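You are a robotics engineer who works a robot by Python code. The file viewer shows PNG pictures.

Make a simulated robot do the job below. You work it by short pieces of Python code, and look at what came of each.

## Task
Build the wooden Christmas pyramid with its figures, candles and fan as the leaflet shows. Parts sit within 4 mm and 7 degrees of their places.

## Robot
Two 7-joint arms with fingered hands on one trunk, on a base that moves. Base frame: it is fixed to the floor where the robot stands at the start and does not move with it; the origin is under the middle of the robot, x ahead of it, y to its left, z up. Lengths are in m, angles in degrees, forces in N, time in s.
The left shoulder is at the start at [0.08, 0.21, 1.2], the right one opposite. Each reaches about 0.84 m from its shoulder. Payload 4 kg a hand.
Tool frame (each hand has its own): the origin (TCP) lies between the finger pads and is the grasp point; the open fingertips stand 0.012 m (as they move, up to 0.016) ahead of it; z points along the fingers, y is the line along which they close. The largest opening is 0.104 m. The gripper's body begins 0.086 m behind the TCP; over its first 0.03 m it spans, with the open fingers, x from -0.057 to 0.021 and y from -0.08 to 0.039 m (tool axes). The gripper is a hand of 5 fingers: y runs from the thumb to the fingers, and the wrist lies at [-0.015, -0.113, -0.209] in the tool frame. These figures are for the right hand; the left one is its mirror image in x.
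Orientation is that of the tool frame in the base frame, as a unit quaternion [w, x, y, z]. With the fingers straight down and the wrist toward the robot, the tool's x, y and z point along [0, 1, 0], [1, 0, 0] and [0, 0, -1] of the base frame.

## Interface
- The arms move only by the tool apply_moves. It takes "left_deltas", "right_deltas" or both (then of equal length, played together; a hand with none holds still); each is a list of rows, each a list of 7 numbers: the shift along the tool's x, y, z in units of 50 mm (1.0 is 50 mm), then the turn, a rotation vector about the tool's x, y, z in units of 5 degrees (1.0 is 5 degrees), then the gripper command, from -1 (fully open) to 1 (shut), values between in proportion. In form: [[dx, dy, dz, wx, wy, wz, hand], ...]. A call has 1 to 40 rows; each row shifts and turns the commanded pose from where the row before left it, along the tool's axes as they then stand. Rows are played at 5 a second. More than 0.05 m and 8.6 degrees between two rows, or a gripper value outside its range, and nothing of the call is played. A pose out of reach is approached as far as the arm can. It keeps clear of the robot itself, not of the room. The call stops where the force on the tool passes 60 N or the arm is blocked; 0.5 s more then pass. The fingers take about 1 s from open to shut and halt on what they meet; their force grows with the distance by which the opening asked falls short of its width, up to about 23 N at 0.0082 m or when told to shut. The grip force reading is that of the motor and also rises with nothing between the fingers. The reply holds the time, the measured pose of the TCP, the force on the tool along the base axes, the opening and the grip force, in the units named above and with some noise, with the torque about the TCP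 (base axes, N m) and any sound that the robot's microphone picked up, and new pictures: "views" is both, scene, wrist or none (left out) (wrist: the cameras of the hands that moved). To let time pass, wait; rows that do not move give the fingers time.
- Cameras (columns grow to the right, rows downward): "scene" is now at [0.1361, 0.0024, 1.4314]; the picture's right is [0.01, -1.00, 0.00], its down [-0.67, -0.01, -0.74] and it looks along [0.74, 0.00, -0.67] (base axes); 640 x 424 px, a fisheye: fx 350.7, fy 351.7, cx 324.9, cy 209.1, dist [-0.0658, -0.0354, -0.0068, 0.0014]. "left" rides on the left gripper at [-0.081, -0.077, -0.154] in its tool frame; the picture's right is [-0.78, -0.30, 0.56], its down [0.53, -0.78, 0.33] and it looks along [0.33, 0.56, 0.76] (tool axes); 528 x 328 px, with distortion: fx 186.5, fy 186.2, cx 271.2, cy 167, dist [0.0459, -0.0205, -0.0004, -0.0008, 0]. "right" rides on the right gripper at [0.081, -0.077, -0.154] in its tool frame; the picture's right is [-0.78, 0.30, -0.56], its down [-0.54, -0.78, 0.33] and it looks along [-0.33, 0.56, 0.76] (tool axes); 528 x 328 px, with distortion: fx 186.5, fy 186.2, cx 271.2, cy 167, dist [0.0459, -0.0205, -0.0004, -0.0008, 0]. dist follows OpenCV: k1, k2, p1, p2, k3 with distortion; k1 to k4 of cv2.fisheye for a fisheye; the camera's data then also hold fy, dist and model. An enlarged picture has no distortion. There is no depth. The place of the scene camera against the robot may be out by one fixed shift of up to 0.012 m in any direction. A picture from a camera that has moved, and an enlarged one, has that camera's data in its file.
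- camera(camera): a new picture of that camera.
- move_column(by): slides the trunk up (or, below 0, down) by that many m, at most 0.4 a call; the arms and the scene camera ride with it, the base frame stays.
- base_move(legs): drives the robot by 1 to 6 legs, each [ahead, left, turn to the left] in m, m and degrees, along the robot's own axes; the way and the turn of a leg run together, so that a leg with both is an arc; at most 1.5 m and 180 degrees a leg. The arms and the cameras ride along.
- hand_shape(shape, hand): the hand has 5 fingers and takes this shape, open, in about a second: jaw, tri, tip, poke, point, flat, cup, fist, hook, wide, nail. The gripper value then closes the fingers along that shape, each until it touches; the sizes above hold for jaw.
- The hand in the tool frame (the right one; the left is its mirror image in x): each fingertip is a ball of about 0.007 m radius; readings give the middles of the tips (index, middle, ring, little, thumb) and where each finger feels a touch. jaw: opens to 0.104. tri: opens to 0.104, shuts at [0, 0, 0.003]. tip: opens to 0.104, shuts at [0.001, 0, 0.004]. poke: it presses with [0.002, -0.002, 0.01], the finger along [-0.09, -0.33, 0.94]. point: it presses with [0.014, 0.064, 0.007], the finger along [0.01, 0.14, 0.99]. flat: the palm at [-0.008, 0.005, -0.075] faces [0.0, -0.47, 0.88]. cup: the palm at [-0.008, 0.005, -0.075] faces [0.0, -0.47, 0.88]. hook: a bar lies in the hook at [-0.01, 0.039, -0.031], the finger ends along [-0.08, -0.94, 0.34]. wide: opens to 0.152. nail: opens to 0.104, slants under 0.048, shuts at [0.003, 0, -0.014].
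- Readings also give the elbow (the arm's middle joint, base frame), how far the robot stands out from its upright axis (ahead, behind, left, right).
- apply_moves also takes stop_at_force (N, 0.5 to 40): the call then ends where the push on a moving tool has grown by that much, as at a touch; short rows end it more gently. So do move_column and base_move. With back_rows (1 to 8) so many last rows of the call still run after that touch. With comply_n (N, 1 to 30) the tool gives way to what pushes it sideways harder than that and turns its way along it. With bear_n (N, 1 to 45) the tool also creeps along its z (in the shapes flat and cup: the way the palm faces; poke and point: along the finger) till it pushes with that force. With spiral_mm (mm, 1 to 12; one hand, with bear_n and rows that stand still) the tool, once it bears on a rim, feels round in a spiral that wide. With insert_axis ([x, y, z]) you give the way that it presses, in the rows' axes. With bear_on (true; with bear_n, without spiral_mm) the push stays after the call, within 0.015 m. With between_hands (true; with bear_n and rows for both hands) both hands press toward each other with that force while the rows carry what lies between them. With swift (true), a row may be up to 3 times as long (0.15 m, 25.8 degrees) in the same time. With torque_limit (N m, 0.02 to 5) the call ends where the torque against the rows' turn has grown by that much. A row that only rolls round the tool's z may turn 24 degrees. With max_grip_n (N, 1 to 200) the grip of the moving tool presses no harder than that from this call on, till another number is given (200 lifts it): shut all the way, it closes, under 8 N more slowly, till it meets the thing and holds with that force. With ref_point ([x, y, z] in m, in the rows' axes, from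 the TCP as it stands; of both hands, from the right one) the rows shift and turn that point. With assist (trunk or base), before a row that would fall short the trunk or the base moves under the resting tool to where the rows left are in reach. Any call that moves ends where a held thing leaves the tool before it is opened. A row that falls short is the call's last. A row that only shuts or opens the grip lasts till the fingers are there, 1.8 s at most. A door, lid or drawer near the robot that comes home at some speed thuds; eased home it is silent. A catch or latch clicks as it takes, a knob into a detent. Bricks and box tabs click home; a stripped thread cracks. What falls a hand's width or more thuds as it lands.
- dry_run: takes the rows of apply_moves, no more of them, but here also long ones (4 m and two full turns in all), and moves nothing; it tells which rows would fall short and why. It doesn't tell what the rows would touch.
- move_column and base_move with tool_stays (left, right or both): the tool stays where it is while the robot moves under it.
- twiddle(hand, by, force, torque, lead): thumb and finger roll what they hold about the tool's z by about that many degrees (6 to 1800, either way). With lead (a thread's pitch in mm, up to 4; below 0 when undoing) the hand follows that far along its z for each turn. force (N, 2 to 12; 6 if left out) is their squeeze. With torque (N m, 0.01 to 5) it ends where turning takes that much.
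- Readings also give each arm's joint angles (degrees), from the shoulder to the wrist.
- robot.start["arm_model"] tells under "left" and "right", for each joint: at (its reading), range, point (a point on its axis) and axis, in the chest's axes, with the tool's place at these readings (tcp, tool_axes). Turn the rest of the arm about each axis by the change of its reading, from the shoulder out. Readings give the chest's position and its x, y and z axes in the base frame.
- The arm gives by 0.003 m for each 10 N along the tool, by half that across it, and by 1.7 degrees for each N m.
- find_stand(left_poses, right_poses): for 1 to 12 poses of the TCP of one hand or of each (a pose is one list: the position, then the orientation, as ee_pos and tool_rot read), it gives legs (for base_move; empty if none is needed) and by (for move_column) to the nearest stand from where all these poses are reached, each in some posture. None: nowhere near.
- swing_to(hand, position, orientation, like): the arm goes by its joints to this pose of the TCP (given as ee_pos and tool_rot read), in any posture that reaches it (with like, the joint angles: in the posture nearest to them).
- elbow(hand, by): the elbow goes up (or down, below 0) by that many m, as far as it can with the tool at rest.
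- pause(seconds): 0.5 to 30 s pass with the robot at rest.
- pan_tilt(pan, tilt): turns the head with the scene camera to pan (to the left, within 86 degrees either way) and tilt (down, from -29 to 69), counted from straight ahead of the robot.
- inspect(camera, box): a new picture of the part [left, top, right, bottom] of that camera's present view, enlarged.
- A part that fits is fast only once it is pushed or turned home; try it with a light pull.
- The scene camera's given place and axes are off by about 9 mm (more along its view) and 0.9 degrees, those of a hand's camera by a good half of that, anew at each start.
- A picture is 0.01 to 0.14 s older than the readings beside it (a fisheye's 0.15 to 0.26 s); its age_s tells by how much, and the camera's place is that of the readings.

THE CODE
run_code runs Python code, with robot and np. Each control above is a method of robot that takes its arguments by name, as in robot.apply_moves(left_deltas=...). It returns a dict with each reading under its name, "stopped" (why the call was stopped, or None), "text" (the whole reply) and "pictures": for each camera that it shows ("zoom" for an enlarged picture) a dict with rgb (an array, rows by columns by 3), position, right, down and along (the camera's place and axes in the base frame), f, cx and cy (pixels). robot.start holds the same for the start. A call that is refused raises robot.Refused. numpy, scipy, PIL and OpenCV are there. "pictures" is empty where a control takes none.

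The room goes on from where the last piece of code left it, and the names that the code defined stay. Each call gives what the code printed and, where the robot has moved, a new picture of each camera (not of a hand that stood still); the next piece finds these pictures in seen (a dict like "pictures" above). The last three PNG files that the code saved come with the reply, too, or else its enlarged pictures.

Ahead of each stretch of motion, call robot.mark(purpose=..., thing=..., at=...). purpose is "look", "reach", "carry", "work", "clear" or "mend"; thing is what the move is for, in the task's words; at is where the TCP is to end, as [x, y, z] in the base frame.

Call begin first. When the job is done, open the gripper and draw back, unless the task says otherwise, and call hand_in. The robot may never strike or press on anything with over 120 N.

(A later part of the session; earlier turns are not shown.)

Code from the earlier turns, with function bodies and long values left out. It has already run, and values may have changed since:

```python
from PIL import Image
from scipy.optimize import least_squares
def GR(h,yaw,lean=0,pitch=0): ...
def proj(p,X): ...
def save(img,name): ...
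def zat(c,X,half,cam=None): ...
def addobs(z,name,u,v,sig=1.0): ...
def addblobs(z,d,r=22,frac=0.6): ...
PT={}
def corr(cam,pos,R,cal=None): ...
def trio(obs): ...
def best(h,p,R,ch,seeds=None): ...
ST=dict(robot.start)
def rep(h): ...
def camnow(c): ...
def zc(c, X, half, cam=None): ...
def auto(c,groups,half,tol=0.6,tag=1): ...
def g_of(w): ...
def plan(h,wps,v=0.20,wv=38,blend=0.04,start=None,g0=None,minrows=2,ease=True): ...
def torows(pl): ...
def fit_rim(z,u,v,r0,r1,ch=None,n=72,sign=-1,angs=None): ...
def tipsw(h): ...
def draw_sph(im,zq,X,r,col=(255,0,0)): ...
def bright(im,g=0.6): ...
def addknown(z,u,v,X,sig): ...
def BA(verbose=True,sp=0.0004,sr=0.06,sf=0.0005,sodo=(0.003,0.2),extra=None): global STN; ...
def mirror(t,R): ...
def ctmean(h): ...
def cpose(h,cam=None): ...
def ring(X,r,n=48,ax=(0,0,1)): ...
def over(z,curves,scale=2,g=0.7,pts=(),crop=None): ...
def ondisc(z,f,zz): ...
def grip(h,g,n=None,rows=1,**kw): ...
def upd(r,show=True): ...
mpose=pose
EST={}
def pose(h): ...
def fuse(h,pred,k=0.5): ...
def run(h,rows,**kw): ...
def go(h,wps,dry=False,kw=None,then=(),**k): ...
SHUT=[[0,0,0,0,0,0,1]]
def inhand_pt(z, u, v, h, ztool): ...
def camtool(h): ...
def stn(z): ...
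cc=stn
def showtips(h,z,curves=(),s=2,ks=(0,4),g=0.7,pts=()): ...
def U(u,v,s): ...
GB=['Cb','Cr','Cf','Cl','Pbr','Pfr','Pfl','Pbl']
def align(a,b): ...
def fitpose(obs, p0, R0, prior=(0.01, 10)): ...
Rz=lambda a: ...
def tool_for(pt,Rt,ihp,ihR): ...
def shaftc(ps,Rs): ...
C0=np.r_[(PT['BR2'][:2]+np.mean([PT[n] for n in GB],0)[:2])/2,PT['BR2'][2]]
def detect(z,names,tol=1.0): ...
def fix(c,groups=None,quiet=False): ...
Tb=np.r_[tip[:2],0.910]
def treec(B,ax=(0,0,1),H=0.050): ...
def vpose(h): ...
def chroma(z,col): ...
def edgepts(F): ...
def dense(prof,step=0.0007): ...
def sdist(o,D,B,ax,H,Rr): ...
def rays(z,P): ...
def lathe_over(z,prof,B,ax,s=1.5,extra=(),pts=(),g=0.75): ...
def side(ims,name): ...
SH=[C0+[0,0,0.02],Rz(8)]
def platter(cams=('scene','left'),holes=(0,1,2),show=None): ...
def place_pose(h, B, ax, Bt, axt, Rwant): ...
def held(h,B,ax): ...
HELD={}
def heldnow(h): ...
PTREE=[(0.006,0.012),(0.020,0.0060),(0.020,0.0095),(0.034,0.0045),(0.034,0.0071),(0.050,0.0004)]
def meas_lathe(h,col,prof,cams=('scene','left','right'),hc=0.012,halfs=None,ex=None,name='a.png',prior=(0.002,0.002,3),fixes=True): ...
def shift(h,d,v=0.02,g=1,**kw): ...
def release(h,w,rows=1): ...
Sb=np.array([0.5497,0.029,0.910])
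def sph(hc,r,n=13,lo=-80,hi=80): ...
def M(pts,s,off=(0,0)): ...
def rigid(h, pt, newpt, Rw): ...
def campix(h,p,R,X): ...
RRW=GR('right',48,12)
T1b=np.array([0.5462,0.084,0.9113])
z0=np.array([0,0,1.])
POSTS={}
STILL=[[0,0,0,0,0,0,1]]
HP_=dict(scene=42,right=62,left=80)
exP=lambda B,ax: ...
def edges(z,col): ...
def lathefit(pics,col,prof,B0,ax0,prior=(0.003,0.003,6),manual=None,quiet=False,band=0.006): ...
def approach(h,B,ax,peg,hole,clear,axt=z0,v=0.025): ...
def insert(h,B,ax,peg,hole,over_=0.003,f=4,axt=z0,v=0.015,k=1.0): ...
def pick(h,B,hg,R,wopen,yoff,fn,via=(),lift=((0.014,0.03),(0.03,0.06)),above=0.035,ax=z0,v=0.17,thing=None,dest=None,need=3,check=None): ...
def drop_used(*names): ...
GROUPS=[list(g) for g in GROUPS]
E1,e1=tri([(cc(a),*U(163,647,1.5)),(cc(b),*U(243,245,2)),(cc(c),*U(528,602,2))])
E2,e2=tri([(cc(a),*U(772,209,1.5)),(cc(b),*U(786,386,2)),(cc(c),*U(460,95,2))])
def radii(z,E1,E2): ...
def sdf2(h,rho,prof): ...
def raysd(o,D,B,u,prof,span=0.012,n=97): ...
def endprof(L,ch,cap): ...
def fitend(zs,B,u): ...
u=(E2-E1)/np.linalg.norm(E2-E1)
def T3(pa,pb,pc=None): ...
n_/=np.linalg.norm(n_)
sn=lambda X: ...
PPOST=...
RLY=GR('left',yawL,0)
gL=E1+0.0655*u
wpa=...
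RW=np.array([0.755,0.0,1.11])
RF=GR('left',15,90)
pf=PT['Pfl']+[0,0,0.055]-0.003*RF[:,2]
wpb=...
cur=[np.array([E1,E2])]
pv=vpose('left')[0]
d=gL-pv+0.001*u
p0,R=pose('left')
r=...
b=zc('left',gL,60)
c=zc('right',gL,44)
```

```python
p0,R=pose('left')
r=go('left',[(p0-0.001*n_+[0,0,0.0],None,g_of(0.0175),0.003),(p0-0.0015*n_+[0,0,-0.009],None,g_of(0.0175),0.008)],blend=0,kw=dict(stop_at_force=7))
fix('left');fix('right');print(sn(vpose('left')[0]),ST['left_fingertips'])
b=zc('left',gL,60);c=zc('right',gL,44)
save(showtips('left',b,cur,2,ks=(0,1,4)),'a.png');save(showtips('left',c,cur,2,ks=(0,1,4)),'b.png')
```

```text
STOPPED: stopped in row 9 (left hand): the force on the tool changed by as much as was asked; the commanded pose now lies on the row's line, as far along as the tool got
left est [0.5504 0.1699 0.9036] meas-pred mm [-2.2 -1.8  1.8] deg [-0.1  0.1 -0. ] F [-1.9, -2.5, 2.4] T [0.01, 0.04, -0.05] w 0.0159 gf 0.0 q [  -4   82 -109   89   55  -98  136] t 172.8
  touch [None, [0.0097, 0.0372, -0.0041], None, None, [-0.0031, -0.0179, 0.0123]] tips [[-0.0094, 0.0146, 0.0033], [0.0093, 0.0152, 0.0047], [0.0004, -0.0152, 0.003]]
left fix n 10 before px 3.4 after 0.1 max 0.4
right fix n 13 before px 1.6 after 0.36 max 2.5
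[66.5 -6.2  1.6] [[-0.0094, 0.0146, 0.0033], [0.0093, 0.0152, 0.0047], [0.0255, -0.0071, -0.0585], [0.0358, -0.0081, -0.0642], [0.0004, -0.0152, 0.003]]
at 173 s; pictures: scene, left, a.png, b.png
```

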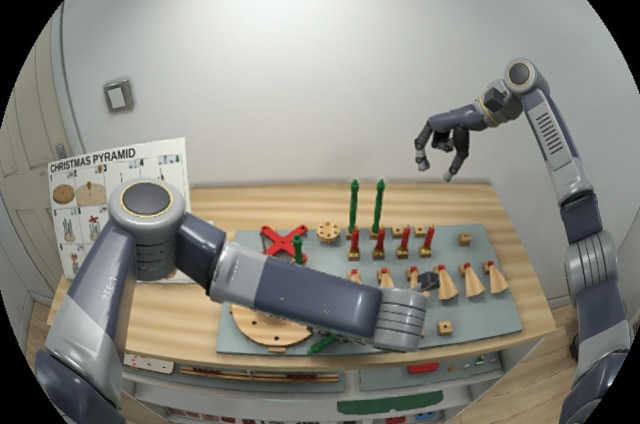

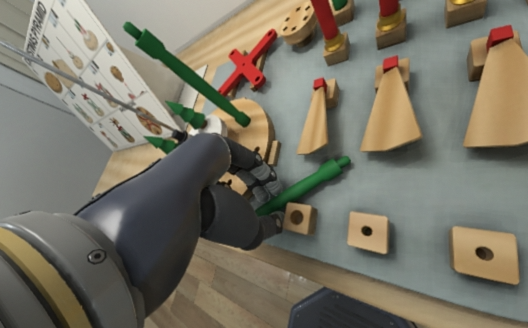

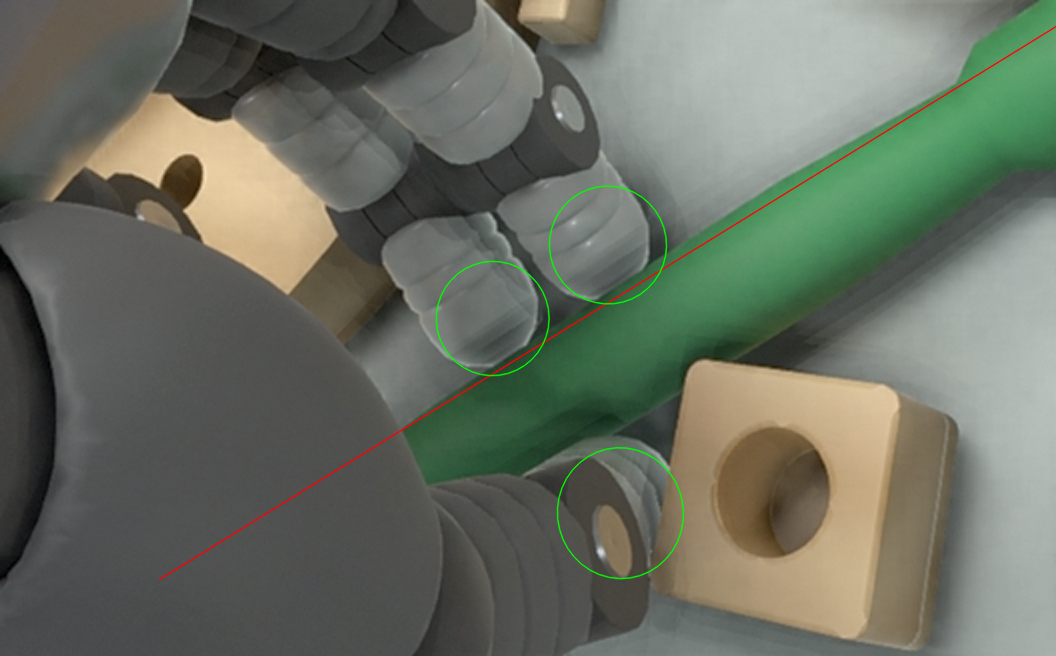

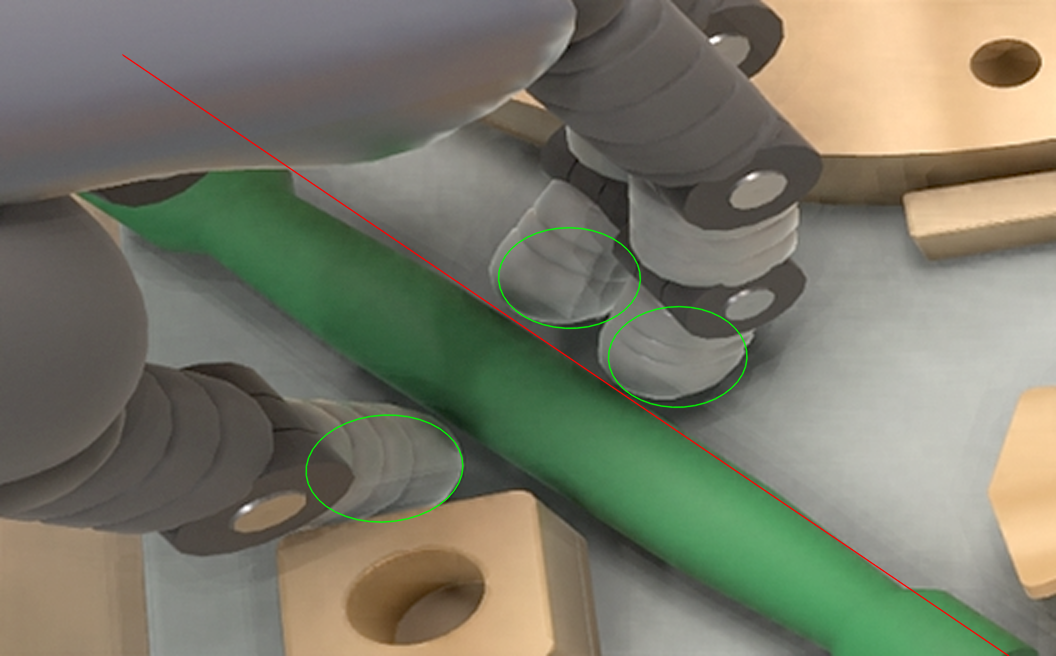

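```python
r=run('left',SHUT,max_grip_n=14)
p0,R=mpose('left');EST['left']=(p0,R)
if ST.get('left_touch') and sum(t is not None for t in ST['left_touch'])>=3:
    r=go('left',[(p0+[0.001,0.001,0.012],None,1,0.025),(p0+[0,0,0.04],None,1,0.05)],blend=0,then=STILL)
fix('left');fix('right');fix('scene');pv,Rv=vpose('left')
b=zc('left',pv,110);c=zc('right',pv,70)
cur=[np.array([pv+Rv@[0.066,0,0.002],pv+Rv@[-0.085,0,0.002]])]
save(showtips('left',b,cur,2,ks=(0,1,4)),'a.png');save(showtips('left',c,cur,2,ks=(0,1,4)),'b.png')
```

```text
>> left_mean force: [-1.22, -1.4, 4.21]
  >> right_mean force: [0.1, 0.05, -0.26]
left est [0.5511 0.1702 0.9037] meas-pred mm [1.8 0.7 0.3] deg [-0.   0.1  0. ] F [-0.2, -0.5, 3.7] T [-0.06, 0.04, -0.01] w 0.008 gf 13.6 q [  -4   82 -109   89   55  -98  135] t 173.5
  touch [[-0.0088, 0.0075, 0.0049], [0.0082, 0.0068, 0.0056], None, None, [-0.0005, -0.0136, 0.007]] tips [[-0.0093, 0.0131, 0.0047], [0.0084, 0.0132, 0.0055], [-0.0001, -0.0139, 0.0038]]
left est [0.553  0.1709 0.9434] meas-pred mm [ 1.9  0.8 -1.1] deg [ 0.1 -0.2 -0. ] F [0.5, 1.1, 0.1] T [0.03, -0.02, 0.04] w 0.0099 gf 14.5 q [  -2   85 -104   92   58 -102  134] t 175.2
  touch [[-0.008, 0.0075, 0.0041], [0.0092, 0.0082, 0.004], None, None, [0.0006, -0.0079, 0.0032]] tips [[-0.0083, 0.013, 0.0043], [0.0093, 0.0121, 0.0042], [-0.0003, -0.0126, 0.0019]]
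left fix n 11 before px 3.3 after 0.28 max 3.4
right fix n 13 before px 1.6 after 0.38 max 2.8
scene fix n 12 before px 0.8 after 0.4 max 2.3
at 175 s; pictures: scene, left, a.png, b.png
```

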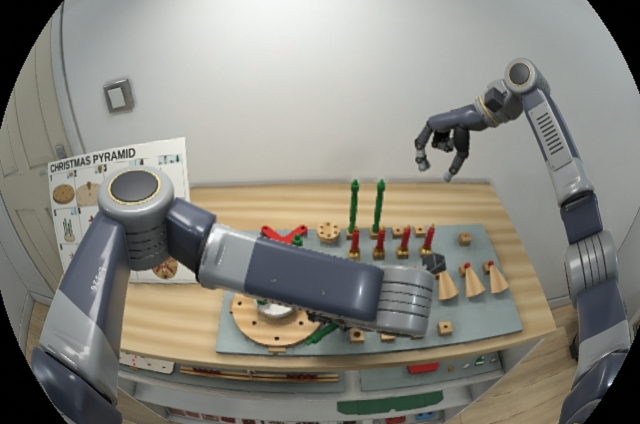

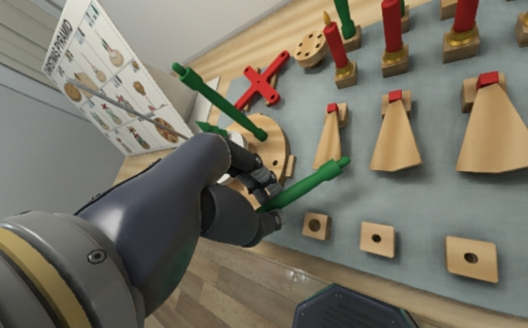

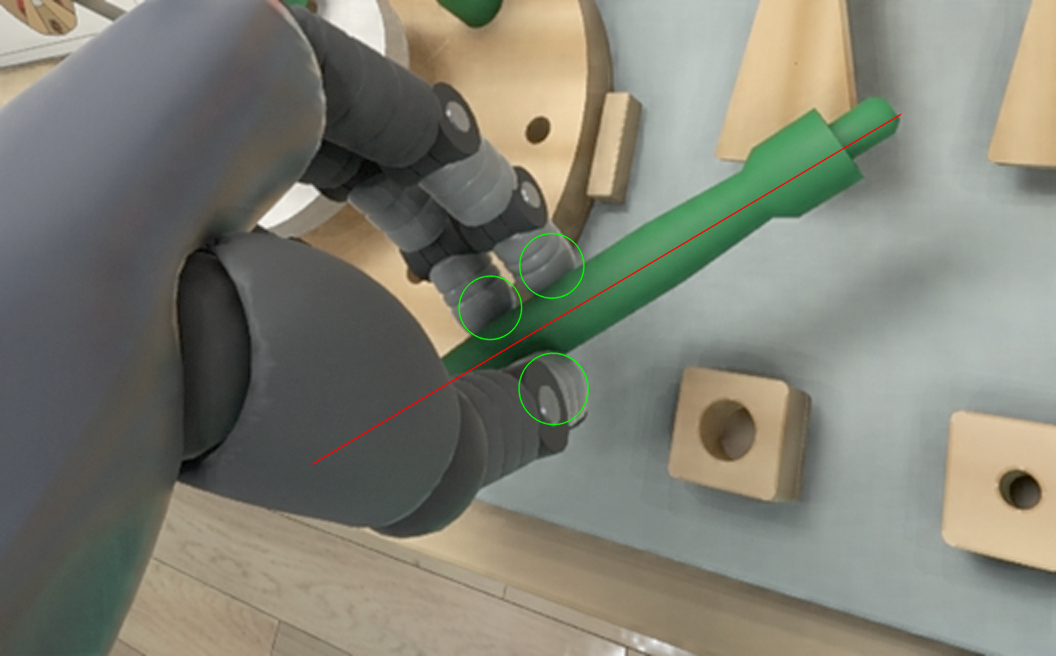

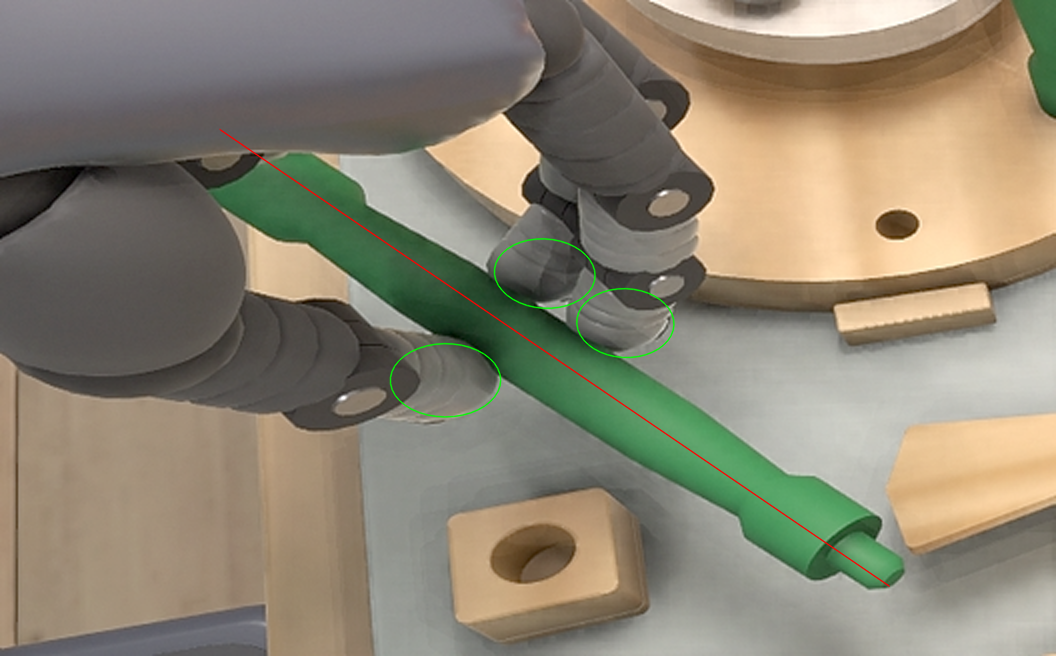

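```python
BASEN=['B0','BR2']+GB
def refit_base(cams=('scene','left','right'),ref=None):
    global C0
    O=[];free=[n for g in GROUPS for n in g if n in GB];ref=ref or [g for g in GROUPS if g[0] not in GB]
    for c in cams:
        fix(c,groups=ref,quiet=True);cam=camnow(c)
        for n in free:
            z=zc(c,PT[n],20 if c=='scene' else 44,cam)
            if z is None:continue
            dd=detect(z,[n])
            if n in dd:O.append((cc(z),n,np.array(dd[n])))
    cen=PT['B0'].copy()
    def mv(X,x):return cen+Rz(np.degrees(x[2]))@(X-cen)+[x[0],x[1],0]
    s=least_squares(lambda x:np.concatenate([proj(z,mv(PT[n],x))[0]-uv for z,n,uv in O]+[x/[0.002,0.002,0.03]]),np.zeros(3),x_scale=[1e-3,1e-3,1e-2],loss='soft_l1')
    print('base moved mm',(s.x[:2]*1e3).round(2),'deg',np.degrees(s.x[2]).round(2),'n',len(O),[n for z,n,uv in O],'res',np.abs(s.fun[:-3]).max().round(1))
    for n in BASEN:PT[n]=mv(PT[n],s.x)
    C0=mv(C0,s.x)
refit_base()
fix('left');pv,Rv=vpose('left')
HELD['left']=(np.array([0.056,0.0005,0.003]),np.array([-1.,0,0]))
hole=PT['Pfl'];RF=GR('left',15,90)
Bp,axp=heldnow('left');hp,hR=place_pose('left',Bp,axp,hole+[0,0,0.024],z0,RF);print(hp)
p0,R=pose('left')
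wp=[(p0+[-0.008,0.005,0.035],None,1),([0.515,0.22,1.02],GR('left',30,30),1),([0.522,0.345,1.02],RF,1),(hp+[-0.004,0.004,0.018],hR,1,0.1),(hp,hR,1,0.05)]
r=go('left',wp,dry=True,v=0.15,wv=32,blend=0.025)
assert 'every row' in r['text']
robot.mark(purpose='carry',thing='post',at=[float(x) for x in hp-[0,0,0.024]])
r=go('left',wp,v=0.15,wv=32,blend=0.025,then=STILL)
HP_=dict(scene=42,right=75,left=110)
Bp,axp=meas_lathe('left','green',PPOST,hc=0.06,halfs=HP_,prior=(0.004,0.003,4),ex=exP,cams=('scene','right'));print('to go',(hole-(Bp-0.011*axp))*1e3,HELD['left'])
```

```text
base moved mm [0.5 0.6] deg 0.4 n 7 ['Pfr', 'Cf', 'Pfl', 'Cl', 'Cr', 'Cb', 'Cr'] res 1.2
left fix n 11 before px 3.2 after 0.13 max 0.5
[0.5598 0.3245 0.9903]
21 rows: left hand would fall short: row 15 (row 15: joint 1 at its end (1 is at the shoulder); short by 0.011 m and 5.0 degrees; another posture of the arm reaches the last pose; with assist the robot looks for a place from which the rows are in reach)
Traceback (most recent call last):
  File "code92", line 27, in <module>
    assert 'every row' in r['text']
           ^^^^^^^^^^^^^^^^^^^^^^^^
AssertionError
at 175 s; pictures: scene, 1573_zoom.png, 1574_zoom.png, 1575_zoom.png
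```

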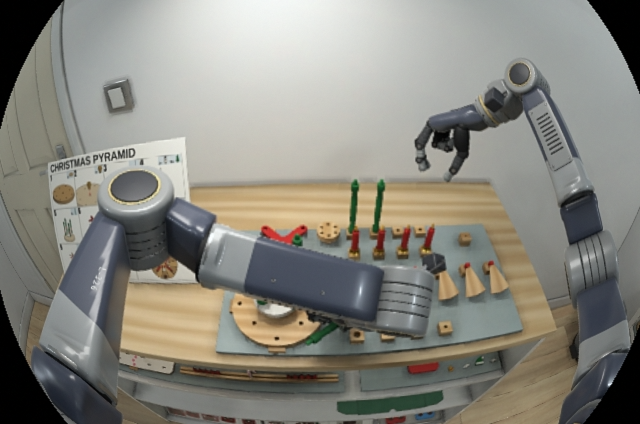

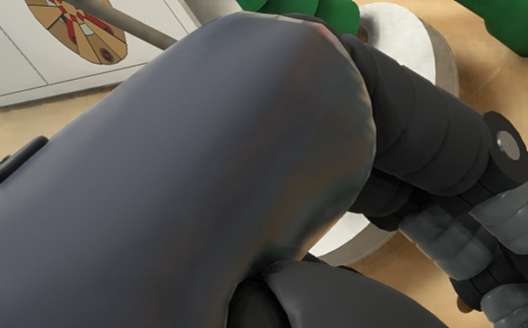

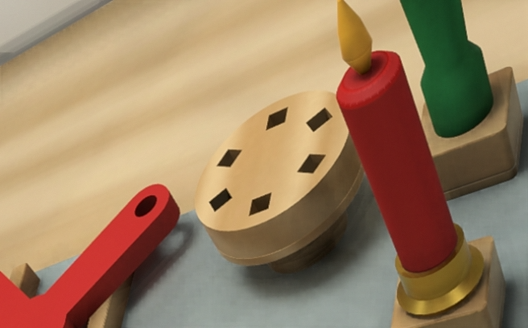

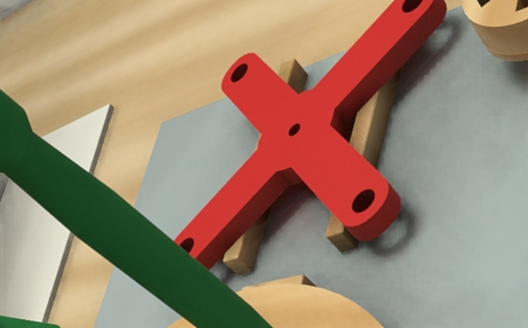

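```python
import inspect as _i
np.set_printoptions(precision=4,suppress=True,linewidth=160)
for k,v in PT.items():print(k,np.round(v,4))
print(GROUPS,POSTS,PPOST,HP_)
print({k:v for k,v in ST.items() if k not in('text','pictures')})
a=robot.camera(camera='scene')['pictures']['scene'];b=robot.camera(camera='right')['pictures']['right'];c=robot.camera(camera='left')['pictures']['left']
Image.fromarray(a['rgb']).resize((1280,848),Image.LANCZOS).save('a.png');Image.fromarray(b['rgb']).resize((1056,656),Image.LANCZOS).save('b.png');Image.fromarray(c['rgb']).resize((1056,656),Image.LANCZOS).save('c.png')
```

```text
B0 [0.6057 0.2819 0.9102]
Cb [0.6794 0.2859 0.9103]
Pbr [0.6503 0.2418 0.9102]
Cr [0.6096 0.2081 0.9102]
Pfr [0.5657 0.2373 0.9102]
Cf [0.532  0.2777 0.9102]
Pfl [0.5611 0.3218 0.9103]
Cl [0.6017 0.3556 0.9103]
Pbl [0.6456 0.3264 0.9103]
Xfl [0.7155 0.329  0.9121]
Xfr [0.7195 0.2444 0.9121]
X0 [0.7598 0.2888 0.9121]
Xbr [0.8041 0.2485 0.9121]
Xbl [0.8001 0.3331 0.9121]
Hb [0.8044 0.1931 0.9239]
Hbr [0.7967 0.1779 0.9239]
Hfr [0.7798 0.1769 0.9239]
Hf [0.7705 0.1912 0.9239]
Hfl [0.7781 0.2063 0.924 ]
Hbl [0.7951 0.2072 0.9239]
T1 [0.797  0.1402 1.0487]
T2 [0.7996 0.0885 1.0487]
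T3 [0.8018 0.0366 1.0487]
T4 [ 0.8041 -0.0152  1.0487]
F1 [0.7351 0.1342 0.9913]
F2 [0.7393 0.0853 0.9884]
F3 [0.7421 0.0336 0.9884]
F4 [ 0.7441 -0.018   0.9884]
D1 [ 0.8033 -0.1188  0.9356]
D2 [ 0.7641 -0.1441  0.9356]
D3 [ 0.7618 -0.0975  0.9356]
BR [0.544  0.1385 0.9202]
BR2 [0.6053 0.2815 0.9205]
ST [ 0.7765 -0.1206  1.0957]
R6 [ 0.6906 -0.1592  0.9229]
R5 [ 0.6876 -0.0997  0.9223]
R4 [ 0.6847 -0.0397  0.9226]
[['Cb', 'Pbl'], ['Cr', 'Pfr'], ['Cf', 'Pfl'], ['Cl'], ['Hb', 'Hbr', 'Hfr', 'Hf', 'Hfl', 'Hbl'], ['X0', 'Xbl', 'Xbr', 'Xfl', 'Xfr']] {'T1': (array([0.7967, 0.1406, 0.9106]), array([ 0.0012, -0.0006,  1.    ])), 'T2': (array([0.7996, 0.089 , 0.9101]), array([-0.0011, -0.0021,  1.    ])), 'T3': (array([0.8021, 0.037 , 0.9099]), array([ 0.0019, -0.0024,  1.    ])), 'T4': (array([ 0.8045, -0.015 ,  0.9098]), array([-0.0014, -0.    ,  1.    ]))} [(-0.011, 0.0028), (-0.0098, 0.004), (0, 0.004), (0, 0.008), (0.014, 0.008), (0.018, 0.0056), (0.04, 0.007), (0.09, 0.007), (0.112, 0.0056), (0.116, 0.008), (0.13, 0.008), (0.13, 0.004), (0.139, 0.004), (0.141, 0.002)] {'scene': 42, 'right': 62, 'left': 80}
{'stopped': None, 't': 175.2, 'left_ee_pos': [0.5542, 0.1723, 0.9433], 'left_tool_rot': [-0.003, 0.439, 0.898, 0.001], 'left_force': [0.5, 1.1, 0.1], 'left_ft_torque': [0.03, -0.02, 0.04], 'left_gripper_width': 0.0099, 'left_gripper_force': 14.5, 'left_shape': 'tri', 'left_fingertips': [[-0.0083, 0.013, 0.0043], [0.0093, 0.0121, 0.0042], [0.0248, -0.0054, -0.0648], [0.037, -0.0058, -0.0704], [-0.0003, -0.0126, 0.0019]], 'left_joint angles': [-2.5, 85.2, -104.3, 91.7, 57.9, -101.9, 133.5], 'left_elbow': [0.4973, 0.402, 1.2234], 'right_ee_pos': [0.753, -0.0008, 1.109], 'right_tool_rot': [-0.1, 0.355, 0.929, 0.036], 'right_force': [-0.2, -0.6, -0.1], 'right_ft_torque': [0.02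, -0.02, -0.01], 'right_gripper_width': 0.0319, 'right_gripper_force': 0.0, 'right_shape': 'tri', 'right_fingertips': [[0.0088, 0.0235, 0.0038], [-0.0077, 0.0234, 0.0049], [-0.0247, -0.0072, -0.0562], [-0.0361, -0.008, -0.0619], [-0.0003, -0.0236, 0.0034]], 'right_joint angles': [26.6, 79.0, -41.2, 48.3, 77.0, -91.4, -29.9], 'right_elbow': [0.4563, -0.1671, 1.1746], 'trunk travel left (down, up)': [-0.62, 0.22], 'robot x, y, heading': [0.1172, 0.182, 0.4], 'stands out': [0.708, 0.27, 0.276, 0.426], 'chest position': [0.1249, 0.1824, 1.2443], 'chest axes': [[1.0, 0.0064, -0.0033], [-0.0064, 1.0, 0.0009], [0.0033, -0.0009, 1.0]], 'head pan, tilt': [0.4, 41.9], 'arm_model': {'left': {'at': [36.44, 87.41, -31.24, 85.07, 51.72, -115.48, 22.27], 'range': [[-107.0, 107.0], [-66.0, 124.0], [-147.0, 147.0], [2.0, 147.0], [-164.0, 164.0], [-115.0, 115.0], [-172.0, 172.0]], 'point': [[0.0764, 0.2085, 0.0706], [0.0766, 0.2086, 0.0006], [0.1489, 0.262, -0.0032], [0.311, 0.3945, -0.0292], [0.3344, 0.3491, 0.0545], [0.4169, 0.2792, 0.2275], [0.4593, 0.2792, 0.1718]], 'axis': [[-0.0029, -0.0012, 1.0], [0.594, -0.8045, 0.0007], [-0.8038, -0.5934, 0.0422], [0.4905, -0.7011, -0.5176], [-0.4046, 0.3428, -0.8478], [-0.302, -0.9252, -0.23], [-0.6052, -0.0004, 0.7961]], 'slides': [False, False, False, False, False, False, False], 'tcp': [0.5313, 0.2643, 0.0187], 'tool_axes': [[0.0002, 1.0, 0.0007], [1.0, -0.0002, 0.0043], [0.0043, 0.0007, -1.0]]}, 'right': {'at': [-48.3, 85.29, 35.76, 99.83, -63.84, -115.43, -30.68], 'range': [[-107.0, 107.0], [-66.0, 124.0], [-147.0, 147.0], [2.0, 147.0], [-164.0, 164.0], [-115.0, 115.0], [-172.0, 172.0]], 'point': [[0.0764, -0.2115, 0.0701], [0.0766, -0.2114, 0.0001], [0.1363, -0.1444, -0.0071], [0.266, 0.0186, -0.0399], [0.2856, -0.0392, 0.0367], [0.3587, -0.1335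, 0.2023], [0.4011, -0.1334, 0.1466]], 'axis': [[0.0029, 0.0012, -1.0], [0.7466, -0.6652, 0.0013], [0.6632, 0.7442, -0.0794], [0.5756, -0.575, -0.5814], [0.3581, -0.462, 0.8114], [-0.406, -0.8596, -0.3103], [0.6055, 0.0012, -0.7958]], 'slides': [False, False, False, False, False, False, False], 'tcp': [0.4731, -0.1181, -0.0064], 'tool_axes': [[-0.0001, 1.0, 0.0015], [1.0, 0.0, 0.0046], [0.0046, 0.0015, -1.0]]}}, "left joints allow a turn about the tool's z of": [100.0, -60.0], 'stopped in row 4 (left hand)': 'the held thing left the tool; the commanded pose is now the measured one', 'left_mean force': [-1.22, -1.4, 4.21], 'right_mean force': [0.1, 0.05, -0.26], 'stopped in row 10 (left hand)': "the force on the tool changed by as much as was asked; the commanded pose now lies on the row's line, as far along as the tool got", 'stopped in row 6 (left hand)': "the force on the tool changed by as much as was asked; the commanded pose now lies on the row's line, as far along as the tool got", "right joints allow a turn about the tool's z of": [140.0, -30.0], 'stopped in row 12 (right hand)': "the force on the tool changed by as much as was asked; the commanded pose now lies on the row's line, as far along as the tool got", 'stopped in row 7 (right hand)': "the force on the tool changed by as much as was asked; the commanded pose now lies on the row's line, as far along as the tool got", 'stopped in row 8 (left hand)': "the force on the tool changed by as much as was asked; the commanded pose now lies on the row's line, as far along as the tool got", 'stopped in row 5 (right hand)': "the force on the tool changed by as much as was asked; the commanded pose now lies on the row's line, as far along as the tool got", 'stopped in row 18 (right hand)': 'the held thing left the tool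; the commanded pose is now the measured one', 'stopped in row 9 (left hand)': "the force on the tool changed by as much as was asked; the commanded pose now lies on the row's line, as far along as the tool got", 'left_touch': [[-0.008, 0.0075, 0.0041], [0.0092, 0.0082, 0.004], None, None, [0.0006, -0.0079, 0.0032]]}
at 175 s; pictures: a.png, b.png, c.png
```

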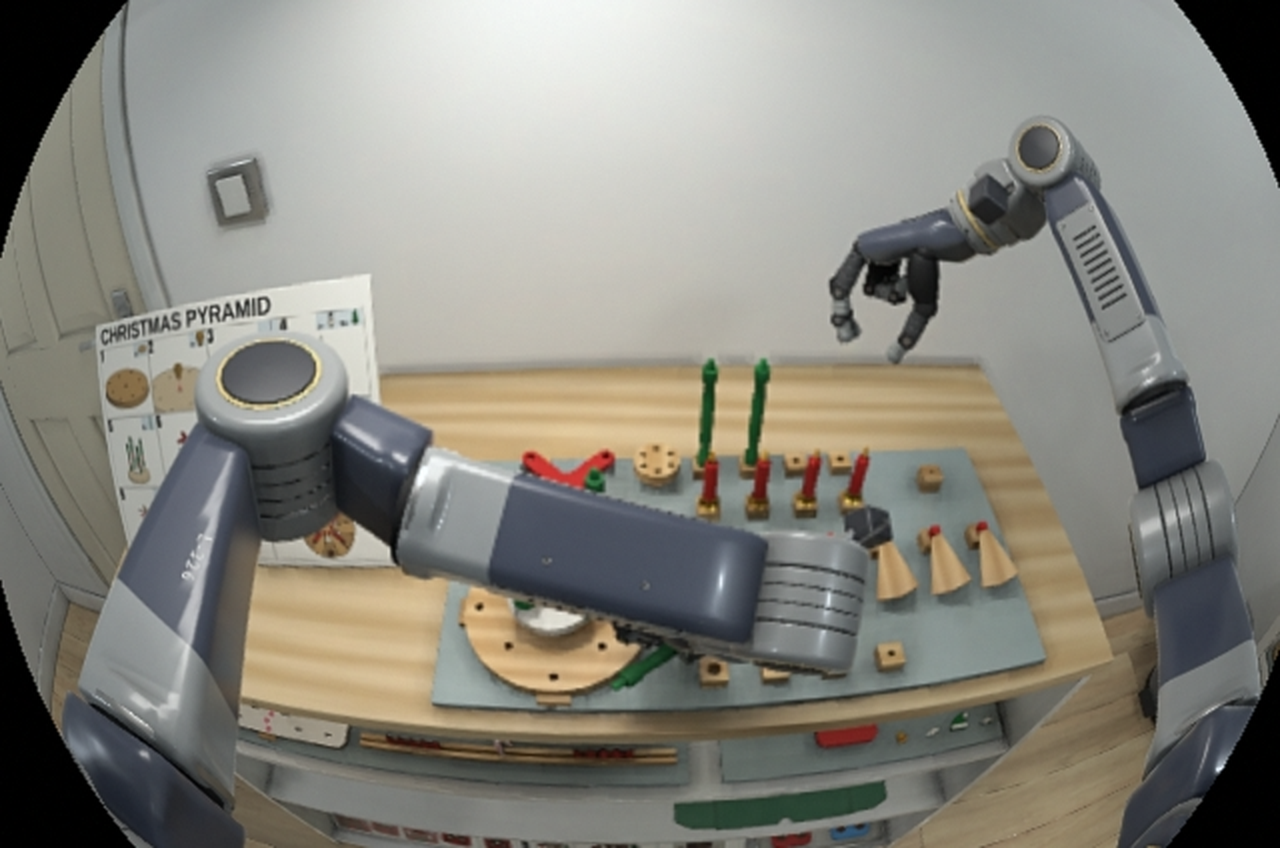

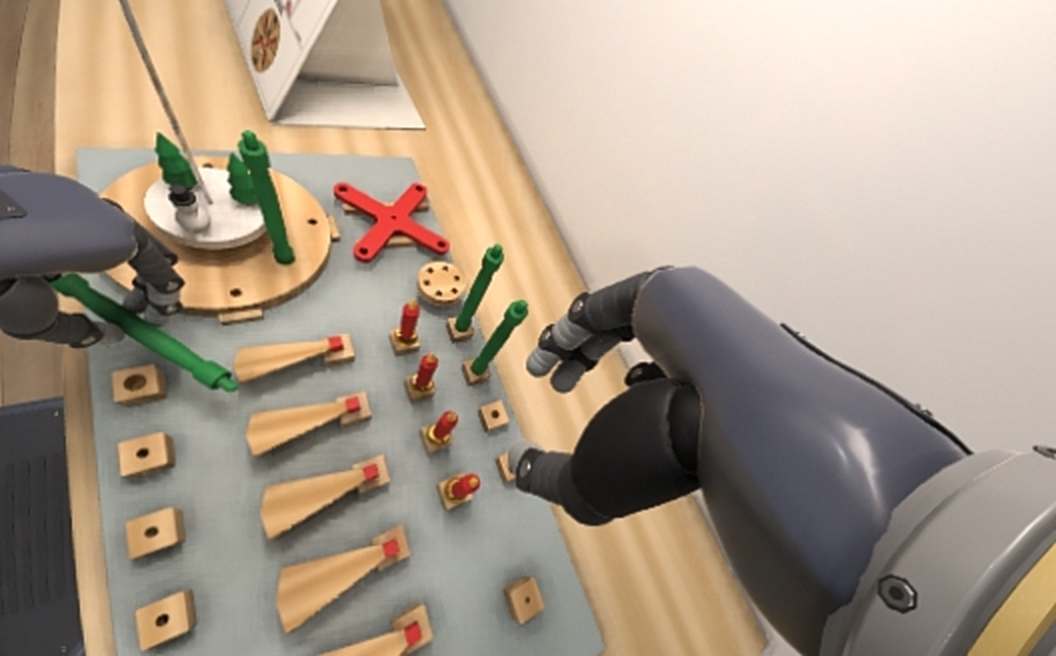

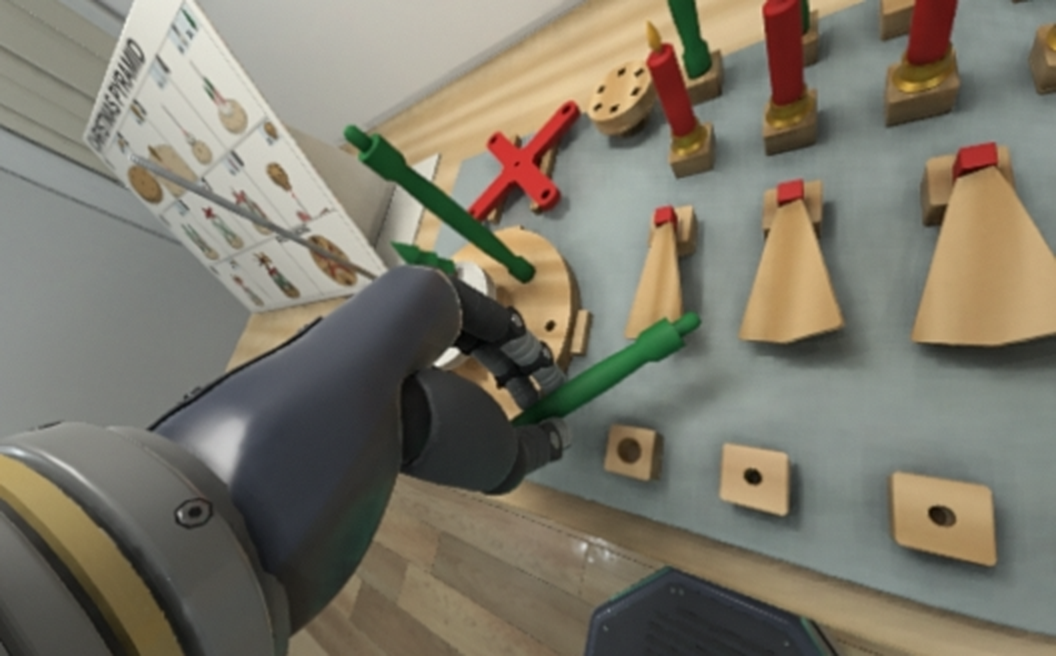

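```python
print(PTREE,SH if 'SH' in globals() else None, T1b,Tb,Sb)
hole=PT['Pfl'];h='left';p0,Rn=pose(h);print(p0,HELD[h])
def hoverpose(yaw,clear=0.012):
    R=GR('left',yaw,90);B_,a_=HELD['left'];R=align(R@a_,z0)@R
    return hole+np.array([0,0,0.011+clear])-R@B_,R
for yaw,via1,via2 in [(15,([0.525,0.21,1.02],30,25),([0.53,0.345,1.02],15,80)),(15,([0.525,0.21,1.02],25,25),([0.535,0.345,1.025],10,80)),(20,([0.525,0.21,1.02],25,25),([0.535,0.345,1.025],12,80)),(12,([0.52,0.21,1.02],20,30),([0.53,0.345,1.02],8,85))]:
    hp,R=hoverpose(yaw)
    wp=[(p0+[-.006,.004,.035],None,1),(via1[0],GR(h,*via1[1:]),1),(via2[0],GR(h,*via2[1:]),1),(hp+[-.004,.004,.018],R,1),(hp,R,1,0.06)]
    print(yaw,via1,via2,hp);r=go(h,wp,dry=True,v=.15,wv=32)
print(r['text'])
```

```text
[(0.006, 0.012), (0.02, 0.006), (0.02, 0.0095), (0.034, 0.0045), (0.034, 0.0071), (0.05, 0.0004)] [array([0.6055, 0.2803, 0.9404]), array([[ 0.9913, -0.1307,  0.0166],
       [ 0.1311,  0.9911, -0.0246],
       [-0.0132,  0.0265,  0.9996]])] [0.5462 0.084  0.9113] [ 0.5528 -0.0265  0.91  ] [0.5497 0.029  0.91  ]
[0.553  0.1709 0.9434] (array([0.056 , 0.0005, 0.003 ]), array([-1.,  0.,  0.]))
15 ([0.525, 0.21, 1.02], 30, 25) ([0.53, 0.345, 1.02], 15, 80) [0.5598 0.3245 0.9893]
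19 rows: every row is in reach
15 ([0.525, 0.21, 1.02], 25, 25) ([0.535, 0.345, 1.025], 10, 80) [0.5598 0.3245 0.9893]
19 rows: every row is in reach
20 ([0.525, 0.21, 1.02], 25, 25) ([0.535, 0.345, 1.025], 12, 80) [0.5596 0.3244 0.9893]
20 rows: every row is in reach
12 ([0.52, 0.21, 1.02], 20, 30) ([0.53, 0.345, 1.02], 8, 85) [0.5599 0.3246 0.9893]
20 rows: every row is in reach
every row is in reach
left fingertips at the last pose, as now bent (base frame): [[0.572, 0.325, 0.996], [0.572, 0.324, 0.979], [0.54, 0.388, 0.963], [0.538, 0.393, 0.951], [0.547, 0.32, 0.988]]
at 175 s; pictures: scene
```

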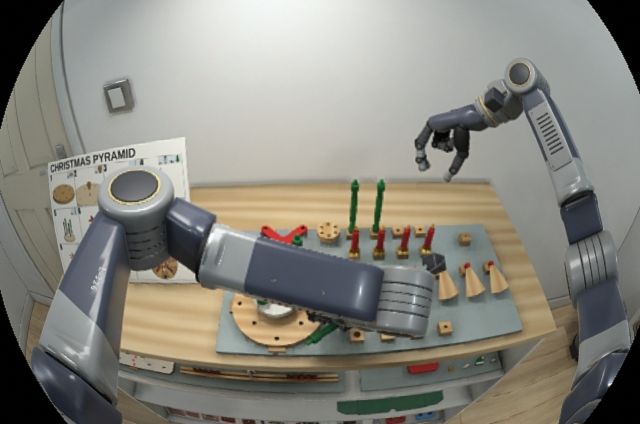

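```python
hp,R=hoverpose(20)
robot.mark(purpose='carry',thing='post',at=[float(x) for x in hp-[0,0,0.023]])
wp=[(p0+[-.006,.004,.035],None,1),([0.525,0.21,1.02],GR(h,25,25),1),([0.533,0.345,1.025],GR(h,12,80),1),(hp+[-.006,.006,.018],R,1),(hp+[-.001,.001,0.002],R,1,0.06)]
r=go(h,wp,dry=True,v=.15,wv=32);assert 'every row' in r['text']
r=go(h,wp,v=.15,wv=32,then=STILL)
B,ax=meas_lathe('left','green',PPOST,hc=0.06,halfs=dict(scene=42,right=75,left=110),ex=exP,cams=('scene','right','left'),prior=(0.003,0.004,5))
print('tip-hole',(B-0.011*ax-hole)*1e3,HELD['left'])
```

```text
19 rows: every row is in reach
left est [0.5591 0.3257 0.9912] meas-pred mm [ 0.7  0.4 -0.2] deg [-0.2 -0.3  0.3] F [-0.5, -0.1, 0.7] T [-0.01, 0.03, 0.01] w 0.009 gf 14.1 q [ 106   48 -132  104   11   21  114] t 179.4
  touch [[-0.0081, 0.0086, 0.0039], [0.0093, 0.0082, 0.0043], None, None, [0.001, -0.0077, 0.0027]] tips [[-0.0084, 0.0125, 0.004], [0.0093, 0.0121, 0.0042], [0.0017, -0.0123, 0.0034]]
lathe B [0.5603 0.3237 0.9365] tilt deg [-0.6 -0.7] sd [0.06 0.07 0.03] [0.08 0.09] inl [(0.79, -0.06), (0.78, -0.04), (0.37, 0.2)]
tip-hole [-0.6004  2.0715 15.1975] (array([0.0562, 0.0002, 0.0008]), array([-0.9998, -0.0108,  0.0136]))
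at 179 s; pictures: scene, left, a.png
```

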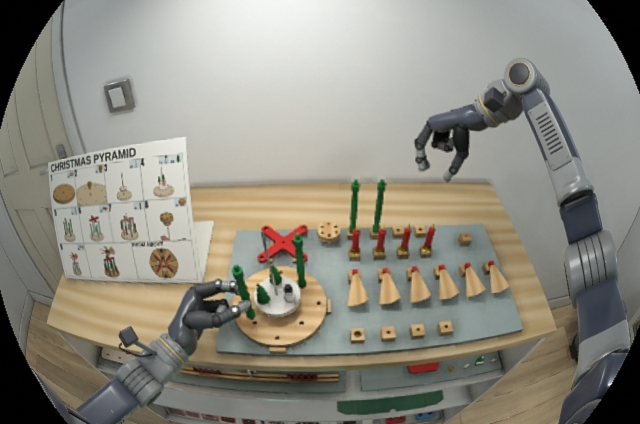

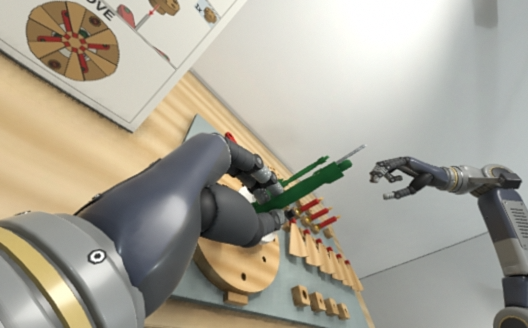

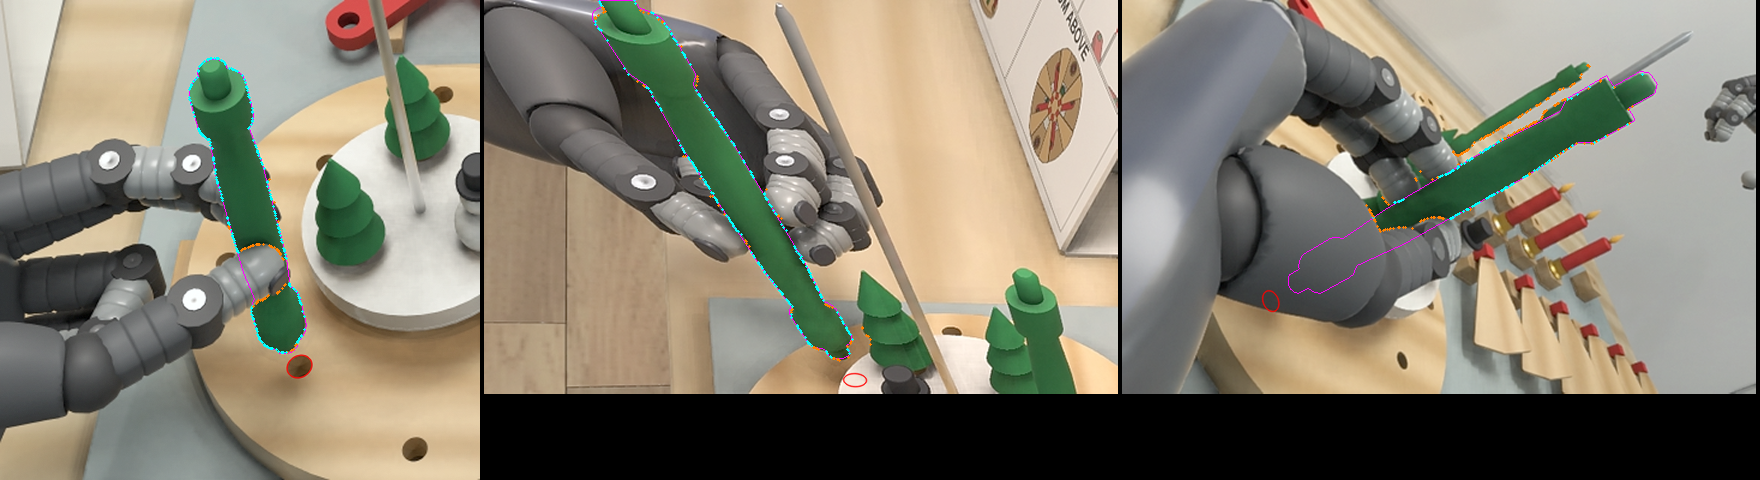

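```python
d=hole+[0,0,0.002]-(B-0.011*ax)
p0,_=pose(h);r=go(h,[(p0+d,None,1,0.025)],blend=0,then=STILL)
B,ax=meas_lathe('left','green',PPOST,hc=0.05,halfs=dict(scene=42,right=75,left=110),ex=exP,cams=('scene','right'),prior=(0.002,0.002,3))
print('tip-hole',(B-0.011*ax-hole)*1e3,HELD['left'])
z=zc('scene',hole+[0,0,0.004],14);save(lathe_over(z,PPOST,B,ax,1.2,exP(B,ax)),'b.png')
```

```text
left est [0.5592 0.3237 0.9777] meas-pred mm [-1.1  0.2 -0.8] deg [0.  0.  0.1] F [-0.1, -0.2, 0.4] T [0.03, 0.01, 0.01] w 0.0096 gf 13.9 q [ 105   47 -133  102   14   22  110] t 181.0
  touch [[-0.009, 0.0084, 0.0043], [0.0087, 0.0083, 0.0035], None, None, [0.0006, -0.0069, 0.0031]] tips [[-0.0084, 0.0125, 0.004], [0.0093, 0.0121, 0.0042], [0.0017, -0.0123, 0.0034]]
lathe B [0.5593 0.3207 0.9243] tilt deg [ 0.1 -0.7] sd [0.07 0.08 0.25] [0.1 0.1] inl [(0.79, -0.07), (0.72, -0.05)]
tip-hole [-1.7237 -0.8879  3.0523] (array([ 0.0525, -0.0007,  0.0027]), array([-0.9999, -0.0009,  0.0156]))
at 181 s; pictures: scene, left, a.png, b.png
```

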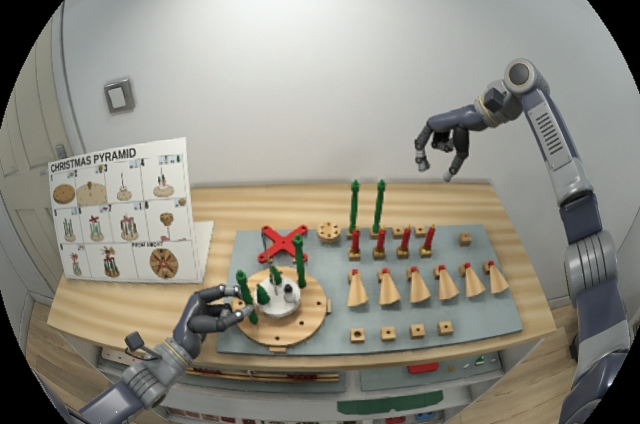

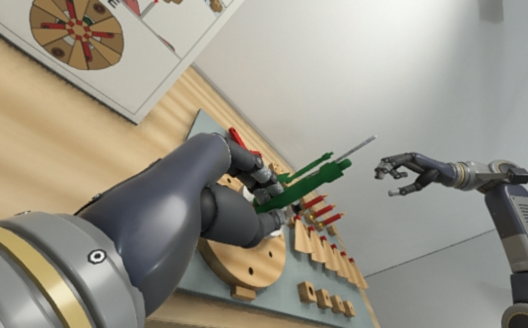

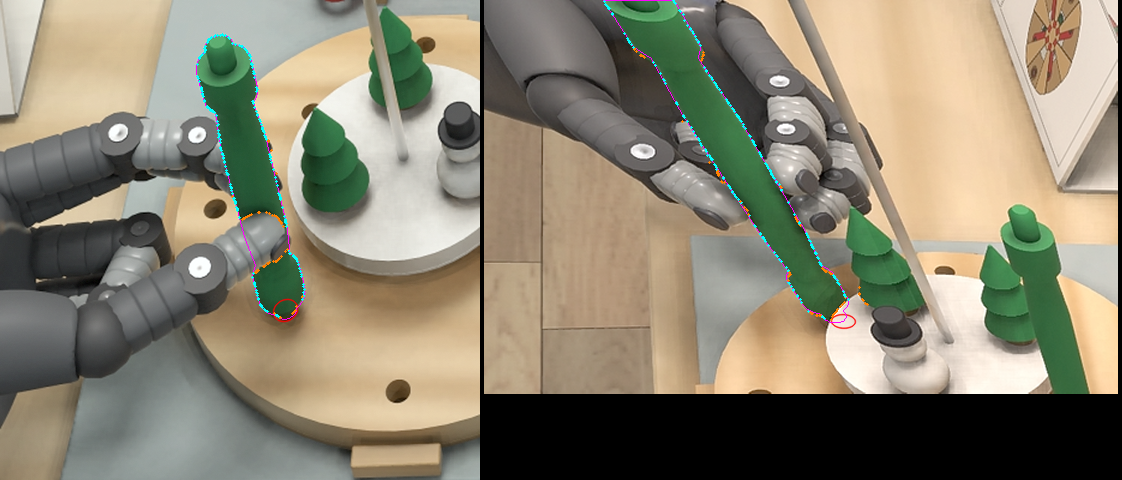

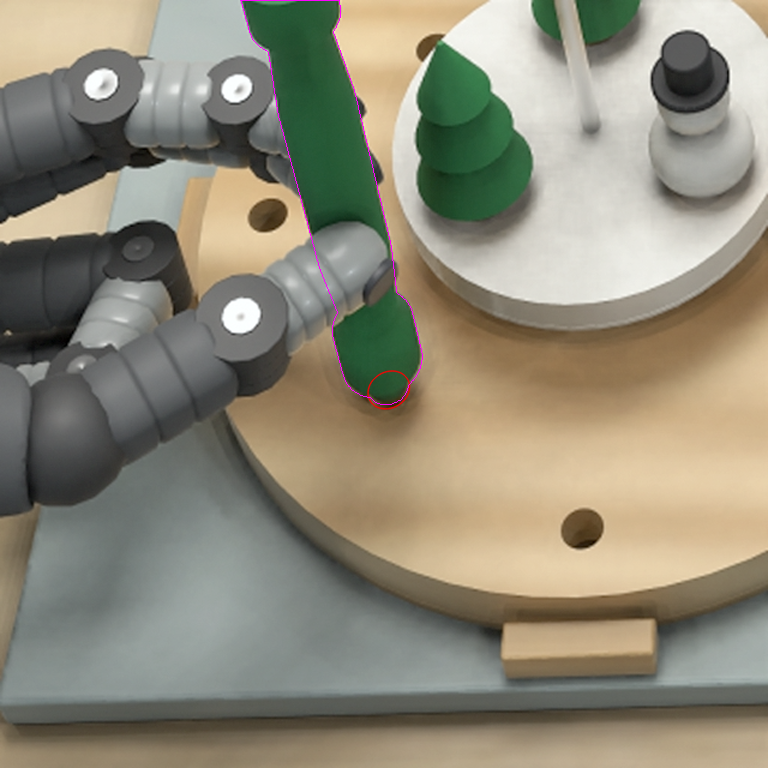

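```python
for k in range(2):
    for c in('scene','right','left'):fix(c)
    B,ax=meas_lathe('left','green',PPOST,hc=0.075,halfs=dict(scene=42,right=90,left=110),ex=exP,cams=('scene','right'),prior=(0.002,0.002,3),fixes=False)
    print('tip-hole',(B-0.011*ax-hole)*1e3,HELD['left'])
```

```text
scene fix n 14 before px 0.5 after 0.09 max 0.3
right fix n 15 before px 0.9 after 0.1 max 0.3
left fix n 6 before px 5.2 after 0.27 max 0.5
lathe B [0.5595 0.3209 0.9247] tilt deg [-0.  -0.8] sd [0.07 0.08 0.25] [0.09 0.1 ] inl [(0.83, -0.1), (0.7, -0.01)]
tip-hole [-1.5917 -0.7121  3.3757] (array([ 0.0546, -0.0001,  0.0008]), array([-0.9999, -0.0026,  0.0169]))
scene fix n 14 before px 0.5 after 0.08 max 0.3
right fix n 15 before px 0.9 after 0.1 max 0.3
left fix n 6 before px 5.2 after 0.27 max 0.5
lathe B [0.5594 0.3208 0.9245] tilt deg [ 0.  -0.8] sd [0.07 0.08 0.25] [0.09 0.1 ] inl [(0.79, -0.08), (0.7, -0.01)]
tip-hole [-1.6322 -0.793   3.1561] (array([ 0.0549, -0.0002,  0.0008]), array([-0.9999, -0.0017,  0.0161]))
at 181 s; pictures: a.png
```

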